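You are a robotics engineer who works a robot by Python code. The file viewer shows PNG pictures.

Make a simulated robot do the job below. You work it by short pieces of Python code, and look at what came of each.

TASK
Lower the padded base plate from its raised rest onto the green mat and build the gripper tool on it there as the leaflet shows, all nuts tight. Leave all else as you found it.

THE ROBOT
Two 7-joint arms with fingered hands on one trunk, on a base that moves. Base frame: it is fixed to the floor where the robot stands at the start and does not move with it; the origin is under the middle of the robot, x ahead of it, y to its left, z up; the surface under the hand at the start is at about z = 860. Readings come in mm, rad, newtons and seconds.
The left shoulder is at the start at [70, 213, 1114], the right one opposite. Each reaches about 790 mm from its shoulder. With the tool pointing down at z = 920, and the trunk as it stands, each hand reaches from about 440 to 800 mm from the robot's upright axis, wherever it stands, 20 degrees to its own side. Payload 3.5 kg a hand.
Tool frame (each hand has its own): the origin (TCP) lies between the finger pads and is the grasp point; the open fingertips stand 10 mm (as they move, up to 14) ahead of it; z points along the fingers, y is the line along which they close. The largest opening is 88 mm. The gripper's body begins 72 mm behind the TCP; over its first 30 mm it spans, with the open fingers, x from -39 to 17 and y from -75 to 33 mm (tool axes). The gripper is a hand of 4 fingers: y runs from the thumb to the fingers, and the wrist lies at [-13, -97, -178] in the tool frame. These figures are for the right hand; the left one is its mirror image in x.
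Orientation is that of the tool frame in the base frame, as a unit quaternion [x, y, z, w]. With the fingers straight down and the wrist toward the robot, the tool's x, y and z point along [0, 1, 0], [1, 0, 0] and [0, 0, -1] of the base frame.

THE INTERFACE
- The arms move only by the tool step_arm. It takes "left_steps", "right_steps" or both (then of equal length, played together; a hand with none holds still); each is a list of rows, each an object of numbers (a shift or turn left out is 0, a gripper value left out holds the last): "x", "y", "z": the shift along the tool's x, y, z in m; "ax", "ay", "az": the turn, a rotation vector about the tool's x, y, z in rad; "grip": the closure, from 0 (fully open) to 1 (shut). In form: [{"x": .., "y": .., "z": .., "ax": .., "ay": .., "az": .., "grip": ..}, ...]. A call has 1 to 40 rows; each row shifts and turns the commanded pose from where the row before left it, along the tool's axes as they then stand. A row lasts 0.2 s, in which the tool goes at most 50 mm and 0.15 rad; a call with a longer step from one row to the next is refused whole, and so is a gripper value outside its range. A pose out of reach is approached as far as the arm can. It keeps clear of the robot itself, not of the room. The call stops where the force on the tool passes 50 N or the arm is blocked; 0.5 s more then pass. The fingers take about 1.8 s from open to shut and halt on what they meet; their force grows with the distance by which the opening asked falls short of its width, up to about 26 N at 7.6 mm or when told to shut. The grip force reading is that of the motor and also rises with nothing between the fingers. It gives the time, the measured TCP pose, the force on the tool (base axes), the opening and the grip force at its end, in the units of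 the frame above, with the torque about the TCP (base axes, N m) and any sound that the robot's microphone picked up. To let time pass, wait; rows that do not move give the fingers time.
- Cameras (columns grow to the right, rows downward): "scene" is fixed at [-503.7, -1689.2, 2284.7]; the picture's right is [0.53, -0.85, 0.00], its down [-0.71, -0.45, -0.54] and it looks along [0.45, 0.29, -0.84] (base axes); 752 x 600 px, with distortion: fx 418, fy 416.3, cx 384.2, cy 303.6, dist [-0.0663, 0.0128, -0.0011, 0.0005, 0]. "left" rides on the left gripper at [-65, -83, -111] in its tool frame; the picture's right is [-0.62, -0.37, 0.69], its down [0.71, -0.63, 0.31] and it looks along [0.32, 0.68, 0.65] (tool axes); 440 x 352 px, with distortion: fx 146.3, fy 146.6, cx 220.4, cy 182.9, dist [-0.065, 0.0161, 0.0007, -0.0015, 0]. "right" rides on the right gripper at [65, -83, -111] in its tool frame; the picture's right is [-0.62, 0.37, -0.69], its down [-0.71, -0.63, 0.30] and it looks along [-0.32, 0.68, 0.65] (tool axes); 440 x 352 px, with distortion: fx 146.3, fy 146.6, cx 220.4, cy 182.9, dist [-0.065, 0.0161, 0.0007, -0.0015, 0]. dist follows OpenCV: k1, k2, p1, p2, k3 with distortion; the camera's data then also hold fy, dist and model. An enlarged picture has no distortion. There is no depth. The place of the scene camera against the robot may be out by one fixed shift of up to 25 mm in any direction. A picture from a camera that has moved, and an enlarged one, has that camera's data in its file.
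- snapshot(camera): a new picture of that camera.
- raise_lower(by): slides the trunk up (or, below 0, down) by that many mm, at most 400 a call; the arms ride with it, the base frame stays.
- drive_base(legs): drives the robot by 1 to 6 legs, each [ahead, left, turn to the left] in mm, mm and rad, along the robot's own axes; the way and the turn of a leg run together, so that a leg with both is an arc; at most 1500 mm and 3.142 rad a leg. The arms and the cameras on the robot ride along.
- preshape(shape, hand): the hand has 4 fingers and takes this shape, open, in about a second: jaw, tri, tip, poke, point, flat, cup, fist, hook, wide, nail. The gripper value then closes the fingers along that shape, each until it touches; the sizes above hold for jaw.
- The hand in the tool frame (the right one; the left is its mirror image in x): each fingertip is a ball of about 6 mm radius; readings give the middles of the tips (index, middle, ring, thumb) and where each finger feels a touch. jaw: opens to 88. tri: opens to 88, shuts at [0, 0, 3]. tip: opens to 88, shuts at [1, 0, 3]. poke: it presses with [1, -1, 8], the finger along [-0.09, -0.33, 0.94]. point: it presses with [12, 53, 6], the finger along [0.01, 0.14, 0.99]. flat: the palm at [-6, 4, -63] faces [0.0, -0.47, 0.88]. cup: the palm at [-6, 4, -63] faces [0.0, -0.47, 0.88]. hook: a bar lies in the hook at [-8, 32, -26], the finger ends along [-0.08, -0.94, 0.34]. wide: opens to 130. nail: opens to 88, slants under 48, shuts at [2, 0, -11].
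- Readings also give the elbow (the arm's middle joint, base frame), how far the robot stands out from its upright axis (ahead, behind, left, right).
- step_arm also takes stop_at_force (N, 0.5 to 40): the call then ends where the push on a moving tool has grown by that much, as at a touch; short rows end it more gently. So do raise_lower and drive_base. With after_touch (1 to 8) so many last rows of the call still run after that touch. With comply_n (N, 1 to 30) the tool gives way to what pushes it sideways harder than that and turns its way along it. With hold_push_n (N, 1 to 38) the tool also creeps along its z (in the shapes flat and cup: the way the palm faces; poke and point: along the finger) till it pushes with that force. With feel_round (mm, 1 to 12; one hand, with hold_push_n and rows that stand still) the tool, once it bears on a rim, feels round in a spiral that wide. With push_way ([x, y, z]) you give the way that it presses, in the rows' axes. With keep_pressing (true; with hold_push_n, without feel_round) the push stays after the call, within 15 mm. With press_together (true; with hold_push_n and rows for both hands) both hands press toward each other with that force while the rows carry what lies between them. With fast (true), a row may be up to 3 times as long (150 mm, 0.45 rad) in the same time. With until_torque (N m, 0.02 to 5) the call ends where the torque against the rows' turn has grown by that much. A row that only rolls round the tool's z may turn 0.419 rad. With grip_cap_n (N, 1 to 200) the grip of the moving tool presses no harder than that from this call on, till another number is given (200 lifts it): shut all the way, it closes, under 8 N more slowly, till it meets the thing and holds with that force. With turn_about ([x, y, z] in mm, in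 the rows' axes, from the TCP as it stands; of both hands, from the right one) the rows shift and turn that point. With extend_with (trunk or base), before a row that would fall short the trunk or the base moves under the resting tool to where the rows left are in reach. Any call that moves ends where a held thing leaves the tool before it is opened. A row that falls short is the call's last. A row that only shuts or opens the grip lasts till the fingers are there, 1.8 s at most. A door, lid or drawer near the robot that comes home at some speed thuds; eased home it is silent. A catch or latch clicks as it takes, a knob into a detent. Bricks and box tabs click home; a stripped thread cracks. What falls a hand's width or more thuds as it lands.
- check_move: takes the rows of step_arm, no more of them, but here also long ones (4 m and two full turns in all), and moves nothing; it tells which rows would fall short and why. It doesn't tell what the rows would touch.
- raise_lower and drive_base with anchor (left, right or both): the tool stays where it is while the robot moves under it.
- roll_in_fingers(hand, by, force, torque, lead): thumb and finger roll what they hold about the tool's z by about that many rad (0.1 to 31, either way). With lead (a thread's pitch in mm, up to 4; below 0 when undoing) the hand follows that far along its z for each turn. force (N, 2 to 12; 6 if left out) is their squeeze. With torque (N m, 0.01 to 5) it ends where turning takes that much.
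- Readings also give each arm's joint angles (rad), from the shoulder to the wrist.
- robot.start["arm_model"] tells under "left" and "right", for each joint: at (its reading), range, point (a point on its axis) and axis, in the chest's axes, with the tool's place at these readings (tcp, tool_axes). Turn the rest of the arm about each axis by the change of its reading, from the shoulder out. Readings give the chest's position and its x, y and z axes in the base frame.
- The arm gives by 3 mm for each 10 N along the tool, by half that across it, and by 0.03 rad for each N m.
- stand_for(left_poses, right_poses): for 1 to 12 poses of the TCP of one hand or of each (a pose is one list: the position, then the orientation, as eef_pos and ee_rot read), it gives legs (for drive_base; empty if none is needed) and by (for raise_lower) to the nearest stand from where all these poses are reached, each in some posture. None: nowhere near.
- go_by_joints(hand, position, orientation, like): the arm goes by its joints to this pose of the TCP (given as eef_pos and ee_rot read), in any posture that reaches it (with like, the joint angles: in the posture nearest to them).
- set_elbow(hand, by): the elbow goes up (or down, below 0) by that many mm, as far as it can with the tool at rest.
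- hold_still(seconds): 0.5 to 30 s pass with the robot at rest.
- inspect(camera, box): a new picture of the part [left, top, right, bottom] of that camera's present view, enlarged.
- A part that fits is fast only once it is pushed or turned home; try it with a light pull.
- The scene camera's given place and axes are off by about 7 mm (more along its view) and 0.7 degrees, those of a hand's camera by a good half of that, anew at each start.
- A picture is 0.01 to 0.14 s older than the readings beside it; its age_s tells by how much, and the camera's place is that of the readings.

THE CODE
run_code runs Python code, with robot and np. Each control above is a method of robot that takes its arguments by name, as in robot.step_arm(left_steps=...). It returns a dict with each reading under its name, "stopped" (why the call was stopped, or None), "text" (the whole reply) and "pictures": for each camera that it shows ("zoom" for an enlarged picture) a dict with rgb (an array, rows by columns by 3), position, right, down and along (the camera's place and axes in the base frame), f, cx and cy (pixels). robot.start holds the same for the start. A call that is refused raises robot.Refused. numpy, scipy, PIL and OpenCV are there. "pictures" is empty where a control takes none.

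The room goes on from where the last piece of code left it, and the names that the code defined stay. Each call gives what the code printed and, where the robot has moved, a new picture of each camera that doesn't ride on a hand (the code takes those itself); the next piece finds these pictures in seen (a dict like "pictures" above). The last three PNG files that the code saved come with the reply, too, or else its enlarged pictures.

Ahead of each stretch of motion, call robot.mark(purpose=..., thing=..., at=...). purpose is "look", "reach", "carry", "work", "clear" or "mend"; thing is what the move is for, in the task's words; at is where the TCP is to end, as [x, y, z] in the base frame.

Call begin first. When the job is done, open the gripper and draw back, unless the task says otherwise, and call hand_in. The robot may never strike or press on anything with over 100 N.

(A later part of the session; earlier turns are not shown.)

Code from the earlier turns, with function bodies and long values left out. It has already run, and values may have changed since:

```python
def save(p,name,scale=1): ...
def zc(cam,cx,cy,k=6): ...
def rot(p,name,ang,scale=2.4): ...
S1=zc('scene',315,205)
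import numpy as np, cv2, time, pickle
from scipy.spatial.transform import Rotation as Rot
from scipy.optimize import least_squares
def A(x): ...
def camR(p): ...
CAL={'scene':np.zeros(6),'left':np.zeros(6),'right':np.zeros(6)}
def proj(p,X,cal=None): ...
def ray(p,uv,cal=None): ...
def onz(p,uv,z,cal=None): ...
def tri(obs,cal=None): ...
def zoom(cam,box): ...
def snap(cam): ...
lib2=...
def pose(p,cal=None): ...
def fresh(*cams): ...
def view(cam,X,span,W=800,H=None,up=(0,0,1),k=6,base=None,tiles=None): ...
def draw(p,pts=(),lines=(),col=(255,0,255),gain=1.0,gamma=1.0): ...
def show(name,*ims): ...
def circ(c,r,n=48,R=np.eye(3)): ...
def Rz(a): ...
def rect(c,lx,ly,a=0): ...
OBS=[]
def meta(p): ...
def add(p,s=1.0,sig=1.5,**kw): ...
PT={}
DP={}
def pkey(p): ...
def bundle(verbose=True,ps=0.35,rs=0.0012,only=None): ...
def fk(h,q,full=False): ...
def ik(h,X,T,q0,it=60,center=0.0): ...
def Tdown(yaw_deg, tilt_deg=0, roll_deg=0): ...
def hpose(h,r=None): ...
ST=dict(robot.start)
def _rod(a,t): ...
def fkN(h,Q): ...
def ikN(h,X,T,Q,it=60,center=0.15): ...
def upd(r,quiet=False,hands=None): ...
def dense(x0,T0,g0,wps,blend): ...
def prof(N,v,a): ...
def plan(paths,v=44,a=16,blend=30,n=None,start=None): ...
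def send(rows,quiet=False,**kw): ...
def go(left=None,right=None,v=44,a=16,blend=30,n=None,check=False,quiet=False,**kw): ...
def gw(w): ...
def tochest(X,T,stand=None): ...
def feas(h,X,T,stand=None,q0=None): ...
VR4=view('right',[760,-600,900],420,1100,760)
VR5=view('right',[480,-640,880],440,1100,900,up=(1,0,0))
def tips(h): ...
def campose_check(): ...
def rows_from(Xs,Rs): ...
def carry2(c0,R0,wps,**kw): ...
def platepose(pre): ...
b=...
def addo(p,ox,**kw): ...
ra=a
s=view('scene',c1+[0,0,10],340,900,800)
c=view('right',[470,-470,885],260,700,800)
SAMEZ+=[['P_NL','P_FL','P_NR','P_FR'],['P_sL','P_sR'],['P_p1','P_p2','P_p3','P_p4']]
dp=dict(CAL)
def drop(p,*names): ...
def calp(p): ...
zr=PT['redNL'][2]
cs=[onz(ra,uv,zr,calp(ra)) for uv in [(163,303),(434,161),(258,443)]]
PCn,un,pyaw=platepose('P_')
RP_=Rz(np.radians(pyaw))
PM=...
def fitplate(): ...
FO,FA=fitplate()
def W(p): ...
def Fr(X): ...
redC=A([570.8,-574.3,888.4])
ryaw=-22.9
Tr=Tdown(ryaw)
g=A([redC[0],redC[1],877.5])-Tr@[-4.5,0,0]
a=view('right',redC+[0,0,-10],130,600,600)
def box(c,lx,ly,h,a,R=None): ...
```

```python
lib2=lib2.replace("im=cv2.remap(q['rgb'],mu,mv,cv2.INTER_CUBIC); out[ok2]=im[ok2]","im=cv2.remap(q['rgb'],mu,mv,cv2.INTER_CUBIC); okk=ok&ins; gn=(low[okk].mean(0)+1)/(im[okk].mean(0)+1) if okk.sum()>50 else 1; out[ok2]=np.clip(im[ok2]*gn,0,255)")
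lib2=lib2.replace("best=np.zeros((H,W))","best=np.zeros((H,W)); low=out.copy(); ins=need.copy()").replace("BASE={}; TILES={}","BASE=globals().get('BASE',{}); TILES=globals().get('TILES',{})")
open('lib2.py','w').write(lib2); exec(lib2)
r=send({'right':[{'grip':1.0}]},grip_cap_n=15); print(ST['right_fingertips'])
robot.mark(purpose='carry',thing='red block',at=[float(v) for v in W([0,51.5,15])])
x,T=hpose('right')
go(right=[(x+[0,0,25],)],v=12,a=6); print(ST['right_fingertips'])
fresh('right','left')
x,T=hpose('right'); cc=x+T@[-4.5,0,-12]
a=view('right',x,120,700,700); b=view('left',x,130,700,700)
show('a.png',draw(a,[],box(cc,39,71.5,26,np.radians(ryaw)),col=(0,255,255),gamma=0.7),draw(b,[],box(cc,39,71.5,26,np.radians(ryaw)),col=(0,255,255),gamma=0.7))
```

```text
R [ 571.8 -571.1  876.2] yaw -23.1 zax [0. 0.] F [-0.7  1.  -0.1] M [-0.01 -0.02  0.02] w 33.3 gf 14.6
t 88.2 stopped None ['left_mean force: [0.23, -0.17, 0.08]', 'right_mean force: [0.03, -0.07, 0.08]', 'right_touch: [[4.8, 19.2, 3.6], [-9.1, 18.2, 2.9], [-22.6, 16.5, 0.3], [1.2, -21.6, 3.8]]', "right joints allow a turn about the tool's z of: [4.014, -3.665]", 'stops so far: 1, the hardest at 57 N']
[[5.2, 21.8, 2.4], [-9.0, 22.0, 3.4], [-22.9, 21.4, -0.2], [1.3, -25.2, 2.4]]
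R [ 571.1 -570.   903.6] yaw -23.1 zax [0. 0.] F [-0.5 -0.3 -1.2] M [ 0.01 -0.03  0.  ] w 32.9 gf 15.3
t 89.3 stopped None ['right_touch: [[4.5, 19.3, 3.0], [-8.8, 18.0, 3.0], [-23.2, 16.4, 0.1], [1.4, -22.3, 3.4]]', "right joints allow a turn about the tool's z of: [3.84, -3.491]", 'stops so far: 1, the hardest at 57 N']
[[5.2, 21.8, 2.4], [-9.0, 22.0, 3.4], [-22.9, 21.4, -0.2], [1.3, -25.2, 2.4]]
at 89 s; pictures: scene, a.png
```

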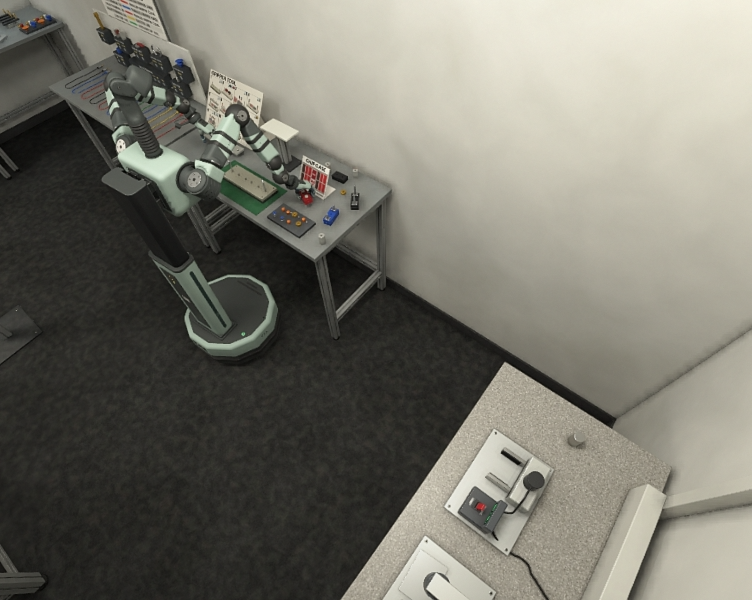

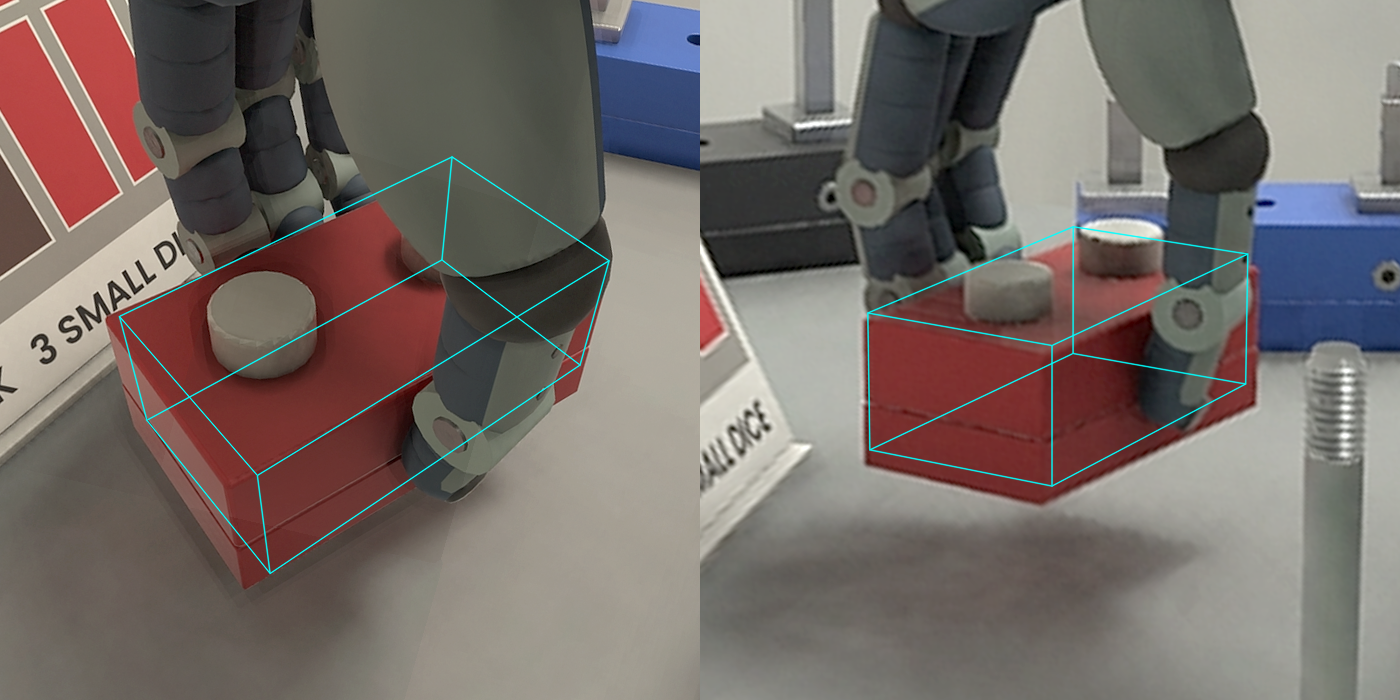

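```python
lib7='''
def fitpart(pobs,wobs,X0,R0,ps=0.7,rs=0.002,tilt=0.05,zs=5.0,dims=None,sig=1.2,verbose=True,xs=20.0,yaws=0.5):
    """pobs: [(view,local xyz or f(dims),uv)], wobs: [(view,world xyz,uv)]; returns part origin, rotation, dims, cal per view"""
    keys=[]
    for o in list(pobs)+list(wobs):
        if pkey(o[0]) not in keys: keys.append(pkey(o[0]))
    d0=A(dims) if dims is not None else np.zeros(0); nk=len(keys)
    def cal(x,p):
        c=dict(CAL); i=keys.index(pkey(p)); c[p['cam']]=CAL[p['cam']]+x[6+6*i:12+6*i]; return c
    def res(x):
        R=Rot.from_rotvec(x[3:6]).as_matrix()@R0; X=A(X0)+x[:3]; d=d0+x[6+6*nk:]
        r=[(proj(p,X+R@A(l(d) if callable(l) else l),cal(x,p))[0]-uv)/sig for p,l,uv in pobs]+[(proj(p,w,cal(x,p))[0]-uv)/sig for p,w,uv in wobs]
        r.append(x[:6]/A([xs,xs,zs,tilt,tilt,yaws]))
        for i,k in enumerate(keys): r.append(x[6+6*i:12+6*i]/(A([ps]*3+[rs]*3) if k[0]!='scene' else A([0.5]*3+[1e-4]*3)))
        r.append(x[6+6*nk:]/1.5)
        return np.concatenate(r)
    s=least_squares(res,np.zeros(6+6*nk+len(d0)),x_scale='jac',loss='soft_l1',f_scale=2.0); x=s.x
    R=Rot.from_rotvec(x[3:6]).as_matrix()@R0; X=A(X0)+x[:3]; sd=np.sqrt(np.diag(np.linalg.inv(s.jac.T@s.jac)))
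    n=len(pobs)+len(wobs); e=np.linalg.norm(s.fun[:2*n].reshape(-1,2),axis=1)*sig
    if verbose:
        print('part',X,'yaw %.1f'%np.degrees(np.arctan2(R[1,0],R[0,0])),'tilt(mrad)',(R[:2,2]*1000).round(0),'sd',sd[:3],(sd[3:6]*1000).round(0),'dims',d0+x[6+6*nk:]); print(' px',e.round(1))
        print(' camshift',[(k[0],(camR(next(o[0] for o in list(pobs)+list(wobs) if pkey(o[0])==k))@x[6+6*i:9+6*i]).round(1).tolist()) for i,k in enumerate(keys)])
    for i,k in enumerate(keys): DP[k]=x[6+6*i:12+6*i].copy()
    return X,R
_pose0=pose
def pose(p,cal=None):
    if cal is None and pkey(p) in DP:
        cal=dict(CAL); cal[p['cam']]=CAL[p['cam']]+DP[pkey(p)]
    return _pose0(p,cal)
def inhand(h,X,R):
    x,T=hpose(h); return T.T@(X-x),T.T@R
def handfor(IH,X,R):
    T=R@IH[1].T; return A(X)-T@IH[0],T
def partat(h,IH):
    x,T=hpose(h); return x+T@IH[0],T@IH[1]
def O(p,ox,*prs): return [(p,l,A(uv)-[ox,0]) for l,uv in prs]
def cyl(c,r,h,R=np.eye(3)): return [circ(c,r,R=R),circ(A(c)-R[:,2]*h,r,R=R)]
CY=(0,255,255)
'''
open('lib7.py','w').write(lib7); exec(lib7)
def cn(sx,sy,sz): return lambda d:A([sx*d[0]/2,sy*d[1]/2,-sz*d[2]])
po=O(a,0,(cn(1,1,0),(107,319)),(cn(-1,1,0),(229,481)),(cn(-1,1,1),(246,588)),(cn(-1,-1,1),(578,392)),((0,18,7.5),(261,312)))+O(b,700,(cn(1,1,0),(863,319)),(cn(-1,1,0),(1043,360)),(cn(-1,1,1),(1043,504)),(cn(1,1,1),(866,463)),(cn(-1,-1,1),(1257,404)),(cn(-1,-1,0),(1258,268)),((0,-18,7.5),(1122,231)),((0,18,7.5),(1009,273)))
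X,R=fitpart(po,O(b,700,(PT['P_sR'],(1334,352))),cc,Rz(np.radians(ryaw)),dims=[39,72,27],sig=2)
IH=inhand('right',X,R); print(IH[0])
tg,Tg=handfor(IH,W([0,47,27+14]),Rz(FA)); print(tg,feas('right',tg,Tg))
x,T=hpose('right')
RP=[(x+[-10,20,70],),([530,-430,1005],),([tg[0],-290,1005],Tg),(tg+[0,0,35],Tg),(tg,Tg)]
P=go(right=RP,v=34,a=9,blend=35,check=True)
```

```text
part [ 568.65 -571.08  914.66] yaw -26.5 tilt(mrad) [2. 2.] sd [0.45 1.09 0.56] [7. 6. 5.] dims [39.41 71.12 27.3 ]
 px [1.6 5.9 0.5 1.8 2.1 1.  4.2 0.7 0.4 0.4 1.8 1.9 1.9 0.9]
 camshift [('right', [-0.8, 0.0, -0.4]), ('left', [-0.1, 0.0, -0.0])]
[ -1.95  -1.83 -11.06]
[ 521.55 -203.38  921.23] err 0 margin 0.18 q [ 1.94 -0.22  1.    1.91  1.19  0.42  0.58] elbow [ 441. -366. 1308.]
18 rows every row is in reach
right fingertips at the last pose, as now bent (base frame): [[542.0, -200.0, 917.0], [542.0, -214.0, 917.0], [541.0, -228.0, 920.0], [495.0, -202.0, 917.0]]
at 89 s; pictures: scene
```

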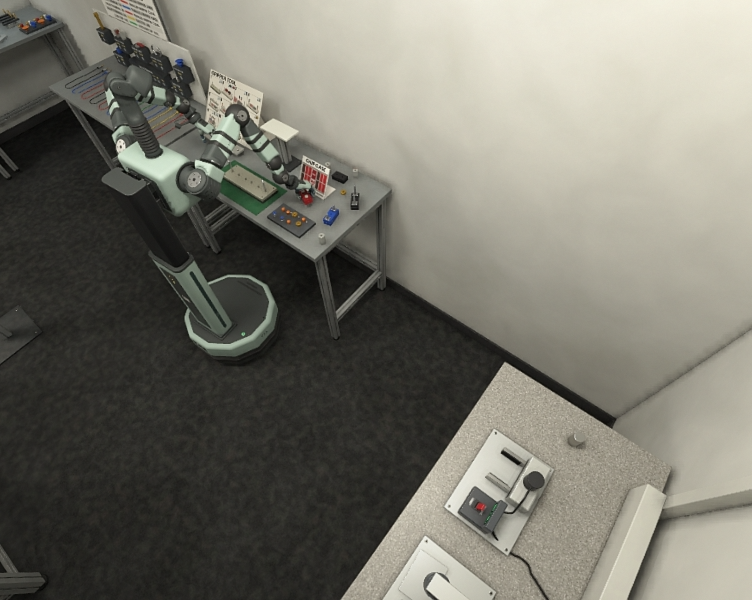

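```python
go(right=RP,v=34,a=9,blend=35)
fresh('right','left')
X,R=partat('right',IH)
ctr=W([0,55,15])
a=view('right',ctr,170,800,700); b=view('left',W([0,47,20]),130,700,700)
PL=lambda:[W(v) for v in PM.values()]
show('a.png',draw(a,PL(),[],col=CY,gamma=0.7),draw(b,PL(),[],col=CY,gamma=0.7))
print([ (k,proj(a,W(v))[0].round(0).tolist()) for k,v in PM.items()][:8])
```

```text
R [ 520.6 -202.1  919.1] yaw -1.3 zax [3. 6.] F [ 0.2 -0.2 -1.6] M [ 0.   -0.03 -0.04] w 32.0 gf 15.0
t 94.1 stopped None ['right_touch: [[5.1, 17.7, 3.3], [-9.3, 17.9, 2.9], [-23.2, 18.2, 0.3], [-0.8, -22.0, 3.2]]', "right joints allow a turn about the tool's z of: [0.349, -3.142]", 'stops so far: 1, the hardest at 57 N']
[('NL', [86.0, 767.0]), ('FL', [-16.0, 426.0]), ('NR', [1056.0, 204.0]), ('FR', [829.0, 76.0]), ('sL', [-64.0, 264.0]), ('sR', [1062.0, -118.0]), ('p1', [327.0, 402.0]), ('p2', [525.0, 309.0])]
at 94 s; pictures: scene, a.png
```

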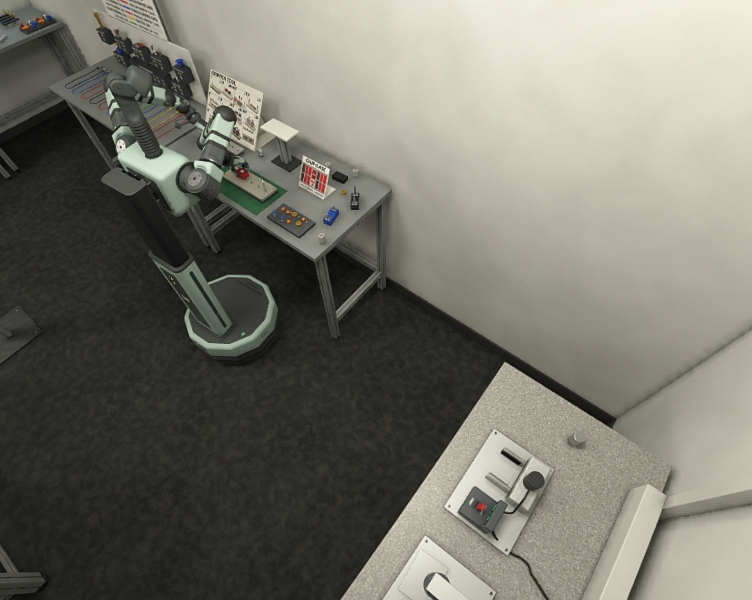

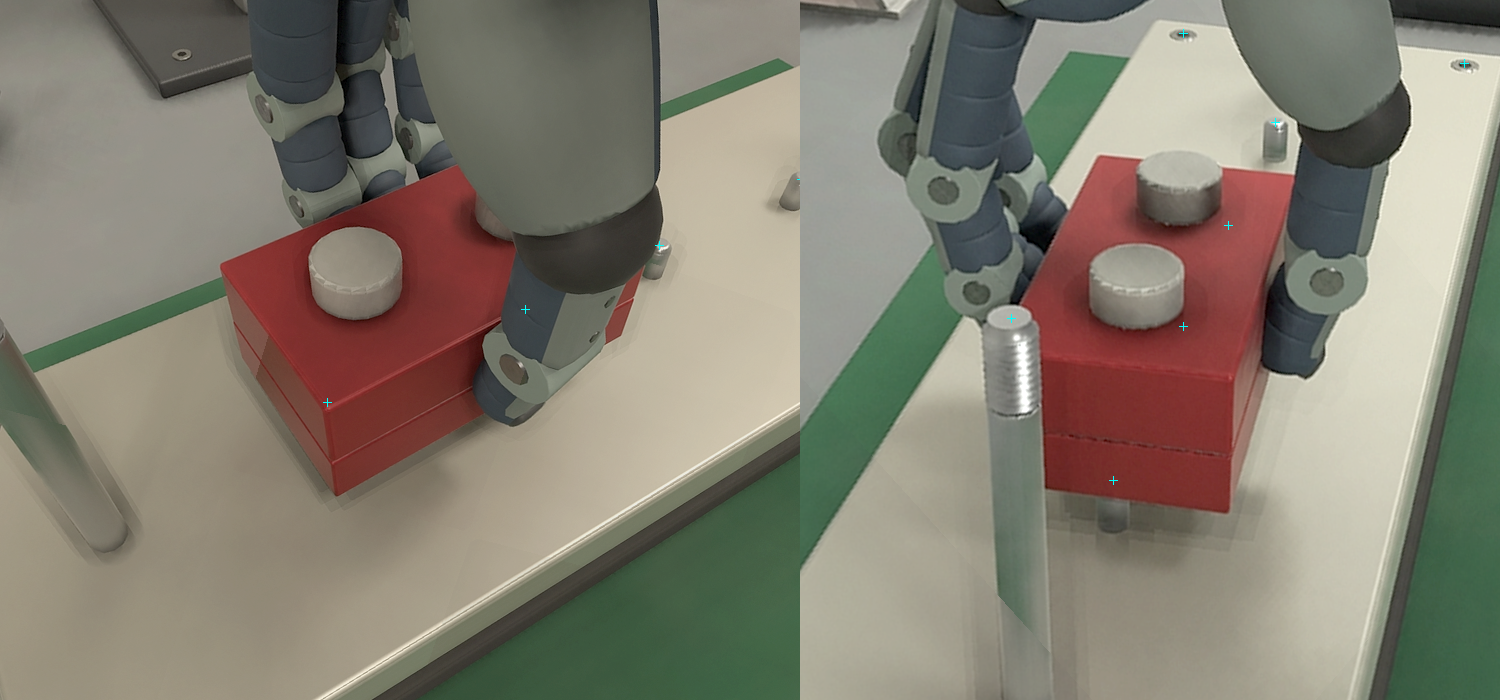

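```python
def patches(cam,pts,span=22,S=200,gamma=0.8):
    vs=[view(cam,X,span,S,S) for X in pts]; return vs,np.concatenate([draw(v,[X],col=CY,gamma=gamma) for v,X in zip(vs,pts)],1)
LMK=['NL','sL','p3','p4','NR']
vs,im=patches('right',[W(PM[k]) for k in LMK]); show('a.png',im)
```

```text
at 94 s; pictures: a.png
```

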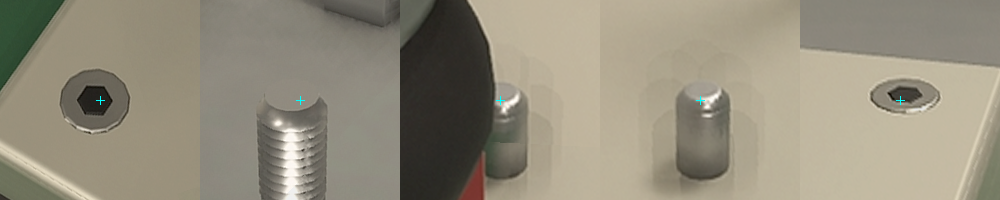

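```python
for k in('p1','p2','p3','p4'): PM[k]=(PM[k][0],PM[k][1],9.8)
def PO(vs,ws,uvs,S=200): return [(v,w,A(uv)-[S*i,0]) for i,(v,w,uv) in enumerate(zip(vs,ws,uvs)) if uv is not None]
wo=PO(vs,[W(PM[k]) for k in LMK],[(95,100),(293,96),(504,91),(702,93),(905,95)])
wo+=O(b,800,(W(PM['sL']),(1010,318)),(W(PM['FR']),(1183,35)),(W(PM['NR']),(1464,65)),(W(PM['p4']),(1275,121)))
po=O(a,0,(cn(1,1,0),(220,265)),(cn(-1,1,0),(327,407)),(cn(-1,1,1),(336,496)),(cn(-1,-1,1),(622,335)),((0,18,7.5),(355,257)))+O(b,800,(cn(-1,1,0),(1234,376)),(cn(-1,1,1),(1229,513)),(cn(1,-1,0),(1097,155)),((0,-18,7.5),(1179,170)),((0,18,7.5),(1137,267)))
X,R=fitpart(po,wo,X,R,dims=[39.5,71.5,27.3],sig=1.5)
print('in plate frame',Fr(X),'yaw',np.degrees(np.arctan2(R[1,0],R[0,0])-FA),'holes',Fr(X+R@[0,26,-27]),Fr(X+R@[0,-26,-27]))
```

```text
part [ 517.94 -204.97  932.55] yaw -2.4 tilt(mrad) [ 7. -7.] sd [0.21 0.32 0.3 ] [5. 6. 4.] dims [39.1  71.67 27.92]
 px [1.8 1.1 1.7 1.1 1.1 1.3 0.9 1.3 1.1 0.9 1.1 2.4 2.5 2.6 0.4 0.8 0.6 0.2 0.6]
 camshift [('right', [0.4, -0.5, -0.8]), ('left', [-0.1, -0.0, -0.3])]
in plate frame [-1.73 47.18 41.26] yaw 2.7990825139064426 holes [-3.22 73.33 14.45] [-0.68 21.4  14.08]
at 94 s; pictures: none, as the robot has not moved
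```

```python
def align(h,X,R,Xt,Rt):
    IH=inhand(h,X,R); return handfor(IH,Xt,Rt)
robot.mark(purpose='carry',thing='red block',at=[float(v) for v in W([0,49,15])])
t1,T1=align('right',X,R,W([0,47,28+12]),Rz(FA))
x0=hpose('right')[0]
rows,_=plan({'right':[(t1,T1)]},v=8,a=8)
rows['right']+=[{}]+[{'z':0.002}]*7
r=send(rows,stop_at_force=8)
print('tcp above plate',Fr(hpose('right')[0]),'from',Fr(x0))
fresh('left'); b=view('left',W([0,47,20]),110,600,600)
show('a.png',draw(b,[],box(W([0,47,28]),39.2,71.7,28,FA),col=CY,gamma=0.7))
```

```text
R [ 522.9 -202.4  905.7] yaw -4.0 zax [11. -9.] F [0.8 1.6 3. ] M [0.05 0.03 0.08] w 32.4 gf 14.7
t 96.6 stopped None ['right_touch: [[5.0, 18.0, 3.1], [-8.6, 17.2, 3.5], [-23.7, 17.0, -0.2], [0.3, -22.5, 3.2]]', "right joints allow a turn about the tool's z of: [0.349, -3.142]", 'stops so far: 1, the hardest at 57 N']
tcp above plate [ 2.98 50.19 14.42] from [ 0.66 50.28 27.82]
at 97 s; pictures: scene, a.png
```

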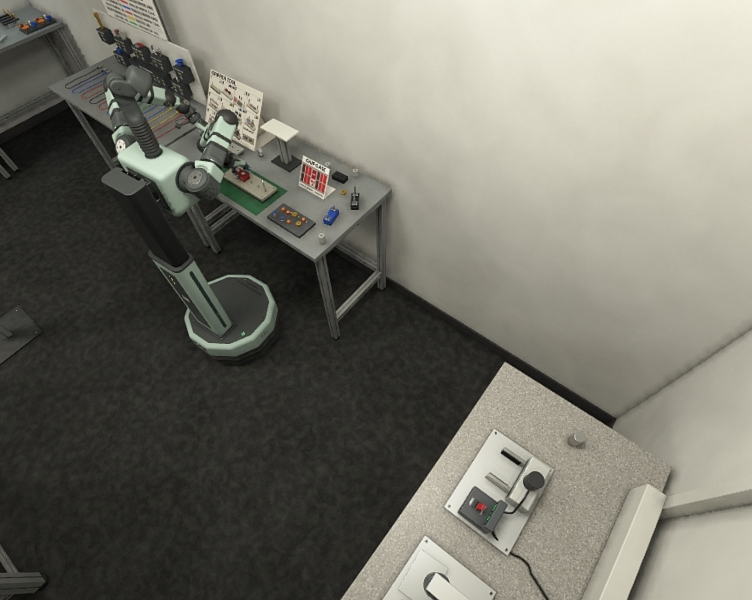

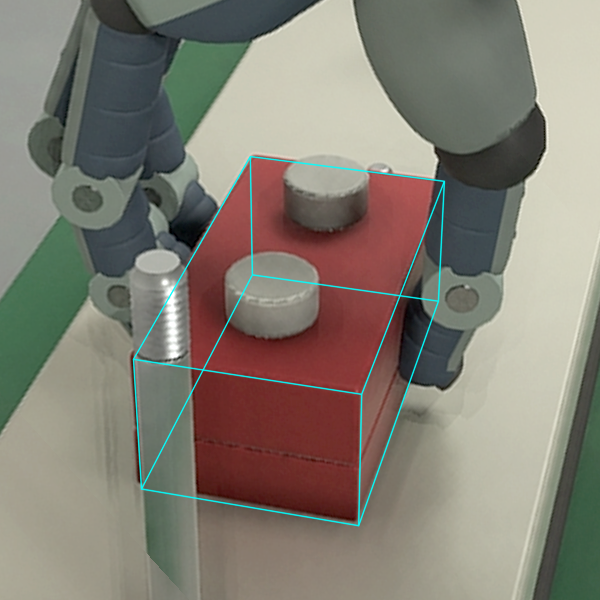

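```python
robot.mark(purpose='work',thing='red block',at=[float(v) for v in hpose('right')[0]])
r=send({'right':[{'z':0.001}]*4},stop_at_force=9); print(Fr(hpose('right')[0]))
robot.mark(purpose='clear',thing='red block',at=[float(v) for v in W([0,47,110])])
r=send({'right':[{'z':-0.001,'grip':gw(60)},{'grip':gw(60)}]})
if ST['right_grip_width']>50:
    x,T=hpose('right')
    go(right=[(x+[0,0,50],),([530,-290,1030],Tdown(25),gw(80))],v=36,a=10,blend=25)
fresh('left'); b=view('left',W([0,47,20]),110,600,600)
show('a.png',draw(b,[],box(W([0,47,28]),39.2,71.7,28,FA),col=CY,gamma=0.7))
```

```text
R [ 522.4 -204.1  904.2] yaw -4.0 zax [ 12. -10.] F [-0.3  1.3  9.4] M [0.03 0.05 0.03] w 32.5 gf 15.1
t 97.6 stopped None ['right_touch: [[5.4, 18.2, 3.2], [-8.3, 18.3, 2.3], [-22.4, 17.4, 0.2], [-0.3, -21.8, 2.3]]', "right joints allow a turn about the tool's z of: [0.349, -3.142]", 'stops so far: 1, the hardest at 57 N']
[ 2.64 48.45 12.92]
R [ 523.  -204.6  902.6] yaw -4.0 zax [  8. -12.] F [-0.8 -0.5 -0.3] M [0.03 0.02 0.  ] w 61.8 gf 0.1
t 100.5 stopped None ["right joints allow a turn about the tool's z of: [0.349, -3.142]", 'stops so far: 1, the hardest at 57 N']
R [ 527.4 -290.2 1027.3] yaw 25.2 zax [6. 6.] F [0.1 0.8 0.1] M [ 0.   -0.01  0.01] w 81.5 gf 0.1
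t 102.9 stopped None ["right joints allow a turn about the tool's z of: [1.745, -2.967]", 'stops so far: 1, the hardest at 57 N']
at 103 s; pictures: scene, a.png
```

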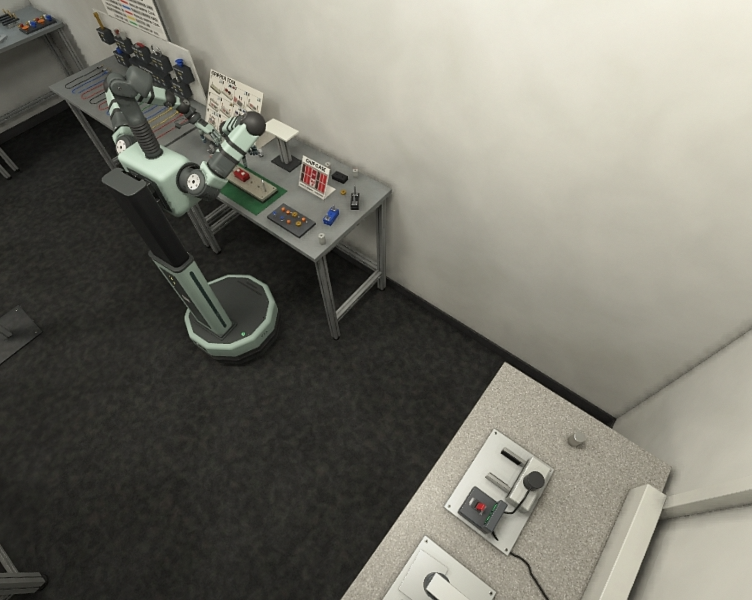

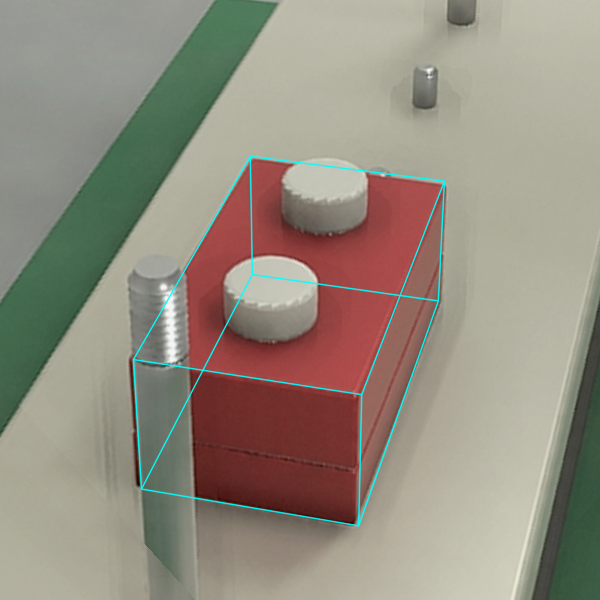

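```python
fresh('scene'); s=view('scene',[750,-293,1060],300,600,500); 
cs=[onz(VR4,uv,885.2) for uv in [(469,296),(645,281),(657,366),(476,381)]]; print(A(cs),np.linalg.norm(cs[0]-cs[1]),np.linalg.norm(cs[1]-cs[2]),np.mean(cs,0))
lib8='''
def quad(p0,p1,p2,p3,d=8):
    p0,p1,p2,p3=map(A,(p0,p1,p2,p3)); n=int(np.linalg.norm(p1-p0)/d)+2; m=int(np.linalg.norm(p3-p0)/d)+2
    s,t=np.meshgrid(np.linspace(0,1,n),np.linspace(0,1,m)); s=s.reshape(-1,1);t=t.reshape(-1,1)
    return (1-t)*((1-s)*p0+s*p1)+t*((1-s)*p3+s*p2)
def boxpts(c,lx,ly,h,a,d=6):
    t=rect(c,lx,ly,a); b=t-[0,0,h]
    return np.concatenate([quad(*t[:4],d=d)]+[quad(t[i],t[i+1],b[i+1],b[i],d=d) for i in range(4)])
def cylpts(c,r,h): return np.concatenate([circ(A(c)-[0,0,z],r,12) for z in np.linspace(0,h,int(h/5)+2)]+[A([c])])
def spheres(h,w):
    s=1 if h=='right' else -1; o=w/2+6
    S=[(0,-o,2,7,'thumb'),(0,-o-5,-14,9,'thumb'),(0,-o*0.6-20,-35,11,'thumb'),(0,-42,-62,20,'thenar')]
    for x in (5,-9,-23): S+=[(x,o,2,7,'finger'),(x,o*0.9+10,-14,8,'finger'),(x,o*0.6+24,-35,9,'finger'),(x,36,-58,12,'knuckle')]
    S+=[(-11,8,-88,27,'body'),(-11,-21,-95,30,'body'),(-11,-48,-100,31,'body'),(-13,-64,-134,44,'flange'),(-13,-97,-178,48,'wrist'),(70,-92,-120,22,'camera')]
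    return A([[a[0]*s,a[1],a[2]] for a in S]),A([a[3] for a in S]),[a[4] for a in S]
from scipy.spatial import cKDTree
def clear(h,poses,w=60,stand=None,skip=(),q=None,held=None,top=4):
    Xs,Rs=poses; C,r,nm=spheres(h,w); q=A(ST[h+'_joint angles']) if q is None else A(q); best={}
    if held is not None: C=np.concatenate([C,held]); r=np.concatenate([r,np.zeros(len(held))]); nm=nm+['held']*len(held)
    trees={k:cKDTree(v) for k,v in OBST.items() if k not in skip}; mm=9
    for i,(X,T) in enumerate(zip(Xs,Rs)):
        x,t,Cc,Rc=tochest(X,T,stand); Q,err,mg,P=ikN(h,x[None],t[None],q[None],16,0.03); q=Q[0]; P=P[0]@Rc.T+Cc; mm=min(mm,mg[0] if err[0]<2 else -err[0])
        j5=fkN(h,Q)[3][0,4]@Rc.T; b5=P[4]+j5*((P[5]-P[4])@j5)
        pts=np.concatenate([X+C@T.T,[b5+(P[3]-b5)*k for k in np.linspace(0,1,6)]]); rr=np.concatenate([r,[52]*6]); nn=nm+['forearm']*6
        for k,tr in trees.items():
            d=tr.query(pts)[0]-rr; j=int(np.argmin(d))
            if k not in best or d[j]<best[k][0]: best[k]=(round(float(d[j])),nn[j],i)
    print(h,'rows',len(Xs)-1,'joint margin %.2f'%mm,sorted(best.items(),key=lambda a:a[1][0])[:top]); return q
'''
open('lib8.py','w').write(lib8); exec(lib8)
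ta=np.radians(-5.15)
OBST=dict(shelf=boxpts([752,-293,1063],100,195,9,ta),post=boxpts([752,-293,1054],42,42,190,ta),
 card=np.concatenate([quad([644,-457,861],[631,-627,861],[697,-633,1001],[710,-463,1001],5)]),
 leaflet=quad([727,-87,861],[766,338,861],[911,324,1126],[872,-101,1126]),wall=quad([985,150,861],[890,-900,861],[890,-900,1400],[985,150,1400],15),
 sL=cylpts(W(PM['sL']),4,73),sR=cylpts(W(PM['sR']),4,73),red=boxpts(W([0,47,35]),40,72,35,FA),
 sp2=cylpts(PT['sp2'],14,50),sp1=cylpts(PT['sp1'],14,50),pad2=cylpts(PT['pad2'],16,43),pad1=cylpts(PT['pad1'],16,43),nut4=cylpts(PT['nut4'],14,13),
 blackbody=boxpts([690,-773,947],84,40,85,np.radians(32)),blue=boxpts([547,-736,923],84,40,62,np.radians(8)),
 hook2=cylpts([717,-146,918],24,56),hook1=cylpts([596,98,918],24,56),topplate=boxpts([675,86,935],58,275,50,ta))
show('a.png',draw(s,[],[rect([752,-293,1063],100,195,ta)],col=CY))
blkC=A([792.4,-608.4,885.2]); byaw=-1.1
Tb=Tdown(90+byaw); gb=A([blkC[0],blkC[1],876])-Tb@[-4.5,0,0]
sB=(190,-390,0,1222); x,T=hpose('right'); xs=x+[91,-148,0]
RP=[([640,-500,1060],Tdown(50),0),([740,-590,1055],Tdown(80),0),(gb+[0,0,130],Tb,0),(gb+[0,0,50],Tb,0),(gb,Tb,0)]
_,P=plan({'right':RP},start={'right':(xs,T)},v=20)
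clear('right',P['right'],88,sB)
clear('right',([x+(xs-x)*k for k in np.linspace(0,1,6)],[T]*6),82,sB);
```

```text
[[ 812.12 -573.34  885.2 ]
 [ 810.83 -644.42  885.2 ]
 [ 771.33 -643.49  885.2 ]
 [ 773.   -572.33  885.2 ]] 71.09588537750967 39.50576475127047 [ 791.82 -608.4   885.2 ]
right rows 27 joint margin 0.24 [('sp2', (7, 'finger', 26)), ('shelf', (29, 'finger', 0)), ('pad2', (36, 'thumb', 27)), ('blackbody', (38, 'camera', 27))]
right rows 5 joint margin 0.21 [('shelf', (31, 'finger', 5)), ('card', (45, 'finger', 5)), ('sR', (55, 'thumb', 2)), ('red', (100, 'finger', 0))]
at 103 s; pictures: a.png
```

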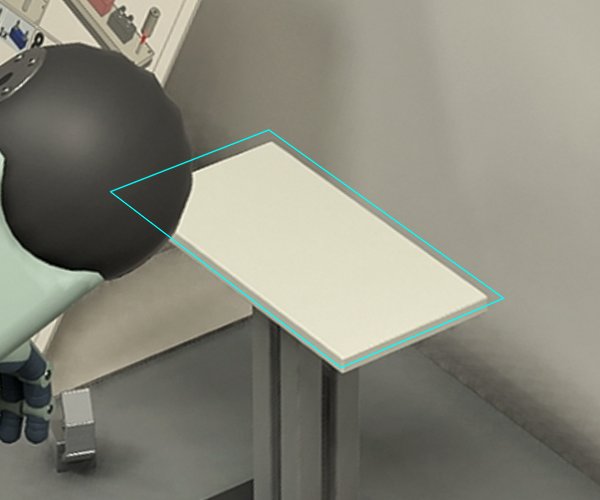

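```python
robot.mark(purpose='reach',thing='black block',at=[float(v) for v in gb])
upd(robot.drive_base(legs=[[91,-148,0]],anchor='left')); print(ST['robot x, y, heading'])
gb=A([792.1,-608.4,876])-Tb@[-3,0,0]
RP=[([640,-500,1060],Tdown(50),0),([740,-590,1055],Tdown(80),0),(gb+[0,0,130],Tb,0),(gb+[0,0,60],Tb,0)]
P=go(right=RP,v=40,a=12,check=True); clear('right',P['right'],88)
```

```text
L [558.5  11.  988.4] yaw -75.1 zax [2. 2.] F [-0.1 -0.6  0.3] M [ 0.02 -0.03  0.  ] w 64.3 gf 0.1
R [ 618.7 -436.7 1027.9] yaw 24.9 zax [7. 7.] F [ 0.   0.4 -0.4] M [0.03 0.02 0.03] w 81.5 gf 0.0
t 106.8 stopped None ['stops so far: 1, the hardest at 57 N']
[191.4, -387.0, -0.0]
15 rows every row is in reach
right fingertips at the last pose, as now bent (base frame): [[785.0, -562.0, 932.0], [799.0, -564.0, 932.0], [813.0, -563.0, 935.0], [789.0, -655.0, 934.0]]
right rows 15 joint margin 0.24 [('sp2', (24, 'finger', 15)), ('shelf', (28, 'finger', 0)), ('card', (42, 'finger', 3)), ('pad2', (47, 'thumb', 15))]
at 107 s; pictures: scene
```

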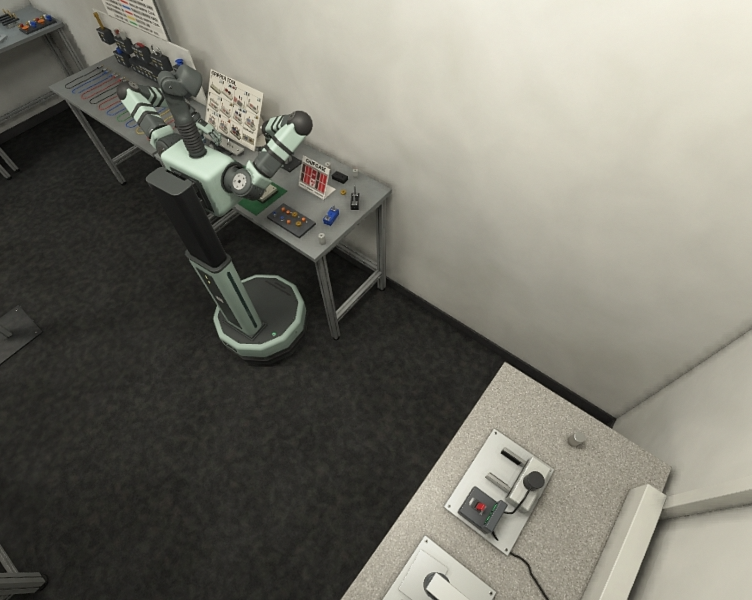

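```python
go(right=RP,v=36,a=11); print(ST['right_joint angles'],ST['right_elbow'])
fresh('right'); a=view('right',[800,-590,885],220,900,700)
show('a.png',draw(a,[PT[k] for k in('blk1','blk2','sp2','pad2')],box(blkC,39.5,71.5,24,np.radians(byaw)),col=CY,gamma=0.6))
```

```text
R [ 789.3 -608.7  936.2] yaw 89.1 zax [0. 0.] F [ 0.  -0.2  0.1] M [ 0.01  0.03 -0.02] w 87.8 gf 0.0
t 110.5 stopped None ["right joints allow a turn about the tool's z of: [2.967, -0.349]", 'stops so far: 1, the hardest at 57 N']
[1.745, 0.459, 0.682, 0.876, 0.258, -1.075, -2.023] [532.5, -718.7, 1243.6]
at 110 s; pictures: scene, a.png
```

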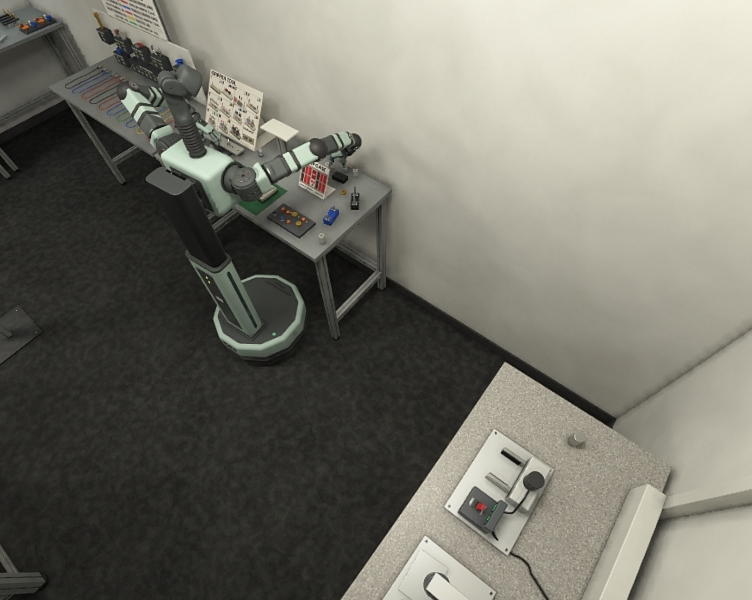

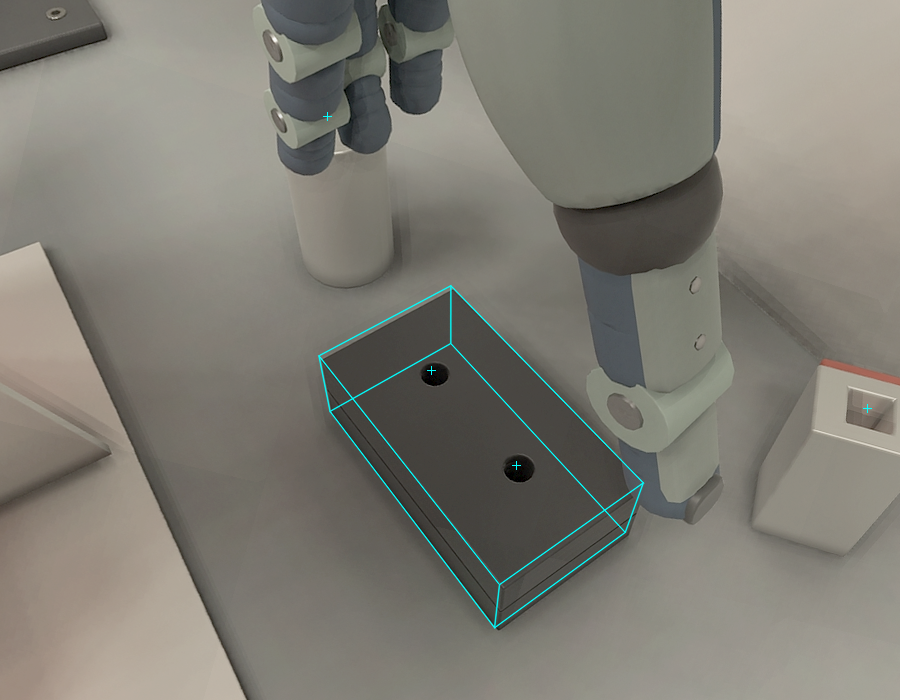

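```python
add(a,blk1=(434,374),blk2=(519,468),pad2=(872,410),restNR=(56,13))
gb=gb+[0.2,-0.8,0]
go(right=[(gb,Tb,gw(84))],v=16,a=7)
print([((t-blkC)@Rz(np.radians(byaw))).round(1).tolist() for t in tips('right')])
if not ST['stopped']:
    r=send({'right':[{'grip':1.0}]},grip_cap_n=15); print(ST['right_fingertips'])
    robot.mark(purpose='carry',thing='black block',at=[float(v) for v in W([0,-47,15])])
    x,T=hpose('right')
    go(right=[(x+[0,0,25],)],v=12,a=6); print(ST['right_fingertips'])
    fresh('right'); x,T=hpose('right'); cc=x+T@[-3,0,-9.2]
    a=view('right',x,130,700,700)
    show('a.png',draw(a,[],box(cc,39.5,71.5,24,np.radians(byaw)),col=CY,gamma=0.55))
```

```text
R [ 789.8 -608.8  876.4] yaw 89.0 zax [0. 0.] F [-0.3  0.3  0.4] M [ 0.02  0.01 -0.01] w 81.2 gf 0.1
t 112.1 stopped None ['right_touch: [[5.9, 37.8, -7.6], -, -, -]', "right joints allow a turn about the tool's z of: [2.793, -0.175]", 'stops so far: 1, the hardest at 57 N']
[[-7.6, 47.4, -11.5], [6.1, 48.0, -12.4], [19.8, 48.0, -9.8], [-2.6, -48.5, -10.7]]
R [ 789.7 -608.5  876.5] yaw 89.0 zax [0. 0.] F [0.8 0.2 0.8] M [ 0.05  0.05 -0.03] w 70.7 gf 14.9
t 114.3 stopped None ['left_mean force: [-0.02, -0.2, 0.27]', 'right_mean force: [0.05, -0.23, 0.59]', 'right_touch: [[6.0, 37.0, -7.9], [-8.6, 37.0, 3.7], [-22.6, 36.7, -0.7], [0.1, -35.5, 2.9]]', "right joints allow a turn about the tool's z of: [2.793, -0.175]", 'stops so far: 1, the hardest at 57 N']
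[[5.2, 43.2, 4.3], [-9.6, 41.4, 3.9], [-24.1, 36.9, 0.2], [0.0, -37.9, 2.9]]
R [ 789.7 -608.1  901. ] yaw 89.0 zax [-0. -2.] F [ 0.1  0.2 -1.3] M [-0.03  0.01 -0.01] w 70.7 gf 15.0
t 115.6 stopped None ['right_touch: [[5.8, 36.5, -6.4], [-8.8, 37.3, 2.9], [-21.2, 36.6, -1.5], [0.6, -35.5, 2.8]]', "right joints allow a turn about the tool's z of: [2.967, -0.175]", 'stops so far: 1, the hardest at 57 N']
[[5.3, 42.9, 3.9], [-9.6, 41.4, 3.9], [-22.6, 36.6, -0.5], [0.0, -37.9, 2.9]]
at 116 s; pictures: scene, a.png
```

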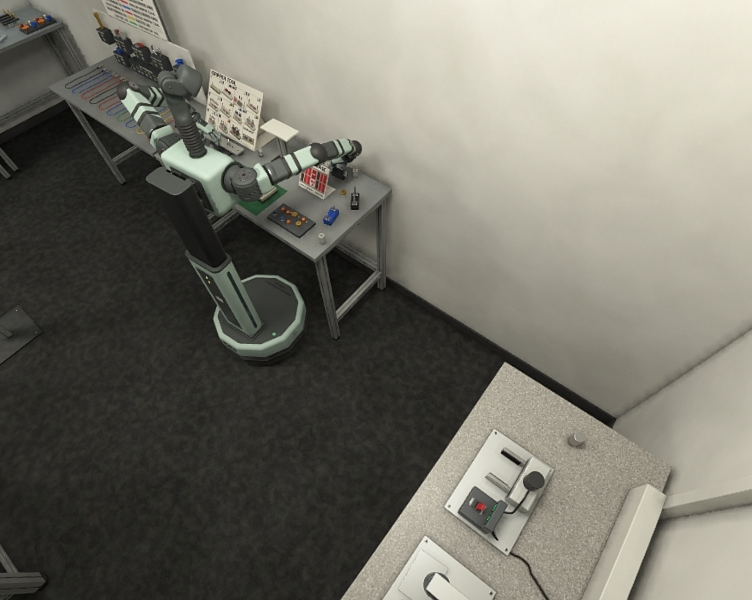

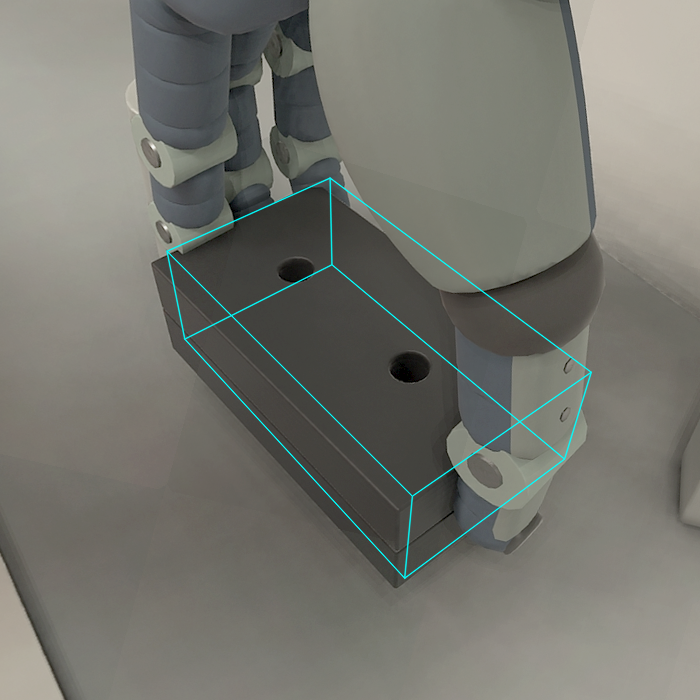

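```python
po=O(a,0,(cn(-1,1,0),(151,263)),(cn(-1,-1,0),(399,512)),(cn(-1,-1,1),(396,588)),(cn(-1,1,1),(172,347)),((0,16.2,0),(296,269)),((0,-16.2,0),(410,367)))
X,R=fitpart(po,[],cc,Rz(np.radians(byaw)),dims=[39.5,71.5,24],sig=1.5,zs=1.0,ps=0.3)
IH=inhand('right',X,R); print(IH[0])
tg,Tg=handfor(IH,W([0,-47,24+15]),Rz(FA)); print(tg)
held=(boxpts([0,0,0],40,72,24,0,12)@IH[1].T+IH[0])
x,T=hpose('right')
RP=[(x+[0,0,90],),([760,-595,1055],Tdown(85)),([680,-540,1058],),([tg[0]+93,tg[1]-152,1040],Tdown(85))]
P=go(right=RP,v=36,a=10,check=True); clear('right',P['right'],72,held=held)
e=P['right'][0][-1]; clear('right',([e+A([-91,146,0])*k for k in np.linspace(0,1,6)],[Tdown(85)]*6),72,held=held);
print(feas('right',tg,Tg,(100,-243,0,1222)))
```

```text
part [ 789.61 -608.14  909.96] yaw -0.3 tilt(mrad) [-31.  -1.] sd [0.74 0.83 0.84] [14. 11.  7.] dims [39.95 71.72 23.58]
 px [0.7 0.5 0.2 0.5 0.6 0.9]
 camshift [('right', [0.0, 0.0, 0.0])]
[ 0.09 -0.06 -8.96]
[ 511.02 -298.88  921.33]
14 rows every row is in reach
right fingertips at the last pose, as now bent (base frame): [[602.0, -408.0, 1036.0], [617.0, -411.0, 1037.0], [631.0, -416.0, 1040.0], [601.0, -489.0, 1037.0]]
right rows 14 joint margin 0.45 [('sp2', (15, 'finger', 0)), ('pad2', (29, 'held', 2)), ('card', (41, 'held', 8)), ('shelf', (52, 'finger', 12))]
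right rows 5 joint margin 0.33 [('shelf', (57, 'finger', 0)), ('sR', (60, 'held', 4)), ('card', (88, 'held', 0)), ('red', (102, 'held', 5))]
err 0 margin 0.56 q [ 1.74  0.67  1.05  1.96  0.51 -0.14 -1.75] elbow [ 417. -619. 1252.]
at 116 s; pictures: scene
```

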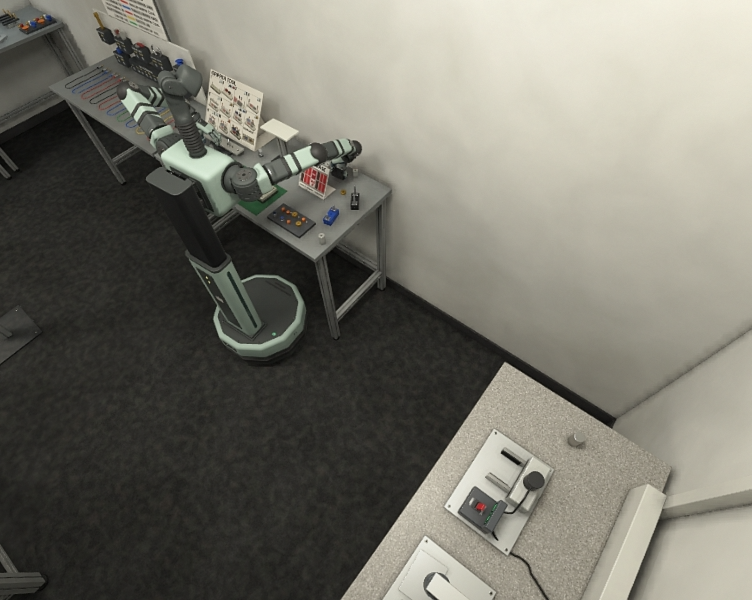

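```python
go(right=RP,v=32,a=9)
if not ST['stopped']:
    upd(robot.drive_base(legs=[[-91,148,0]],anchor='left')); print(ST['robot x, y, heading'])
    tg,Tg=handfor(IH,W([0,-47,24+15]),Rz(FA))
    RP=[(tg+[0,0,70],Tg),(tg,Tg)]
    _,P=plan({'right':RP+[(tg+[0,0,-15],)]},v=10); clear('right',P['right'],72,held=held)
```

```text
R [ 605.6 -451.6 1039.7] yaw 85.0 zax [-2.  4.] F [-0.1 -0.2 -1.6] M [ 0.02 -0.03  0.  ] w 70.7 gf 15.3
t 119.6 stopped None ['right_touch: [[6.1, 37.8, -6.0], [-9.0, 37.8, 3.5], [-21.8, 37.1, 0.0], [-0.1, -34.3, 3.7]]', "right joints allow a turn about the tool's z of: [2.967, -1.92]", 'stops so far: 1, the hardest at 57 N']
L [560.8  11.8 989. ] yaw -75.2 zax [2. 2.] F [ 0.3 -0.2 -0.5] M [ 0.    0.01 -0.04] w 64.3 gf 0.0
R [ 514.1 -301.9 1039.8] yaw 84.7 zax [-2.  2.] F [-1.  -1.2 -0.7] M [ 0.03 -0.02  0.03] w 71.9 gf 15.2
t 123.8 stopped None ['right_touch: [[5.7, 37.8, -6.3], [-9.4, 37.2, 3.7], [-22.0, 37.7, 0.5], [0.4, -34.9, 3.5]]', 'stops so far: 1, the hardest at 57 N']
[99.3, -241.0, -0.0]
right rows 14 joint margin 0.46 [('red', (2, 'finger', 14)), ('sR', (10, 'thenar', 14)), ('sL', (107, 'finger', 14)), ('shelf', (128, 'wrist', 14))]
at 124 s; pictures: scene
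```

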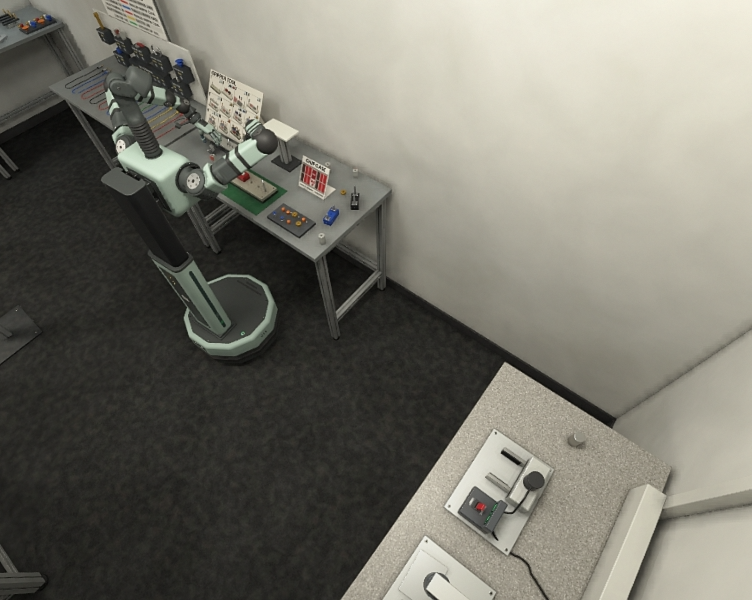

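```python
go(right=RP,v=22,a=7,blend=10)
fresh('right','left')
X,R=partat('right',IH)
a=view('right',W([0,-45,18]),150,800,700); b=view('left',W([0,-47,30]),120,700,700)
show('a.png',draw(a,PL(),[],col=CY,gamma=0.6),draw(b,PL(),[],col=CY,gamma=0.6))
LMK=['NL','sL','p3','p4','NR','sR','FL']
vs,im=patches('right',[W(PM[k]) for k in LMK]); show('b.png',im)
```

```text
R [ 509.1 -299.9  922.7] yaw 84.3 zax [-28.   1.] F [-0.6 -0.3 -2.3] M [-0.07 -0.02  0.03] w 74.0 gf 15.0
t 126.5 stopped None ['right_touch: [[6.0, 38.2, -6.2], [-8.6, 37.1, 3.1], [-22.5, 35.7, 1.1], [-0.6, -34.0, 2.1]]', "right joints allow a turn about the tool's z of: [5.061, -1.92]", 'stops so far: 1, the hardest at 57 N']
at 127 s; pictures: scene, a.png, b.png
```

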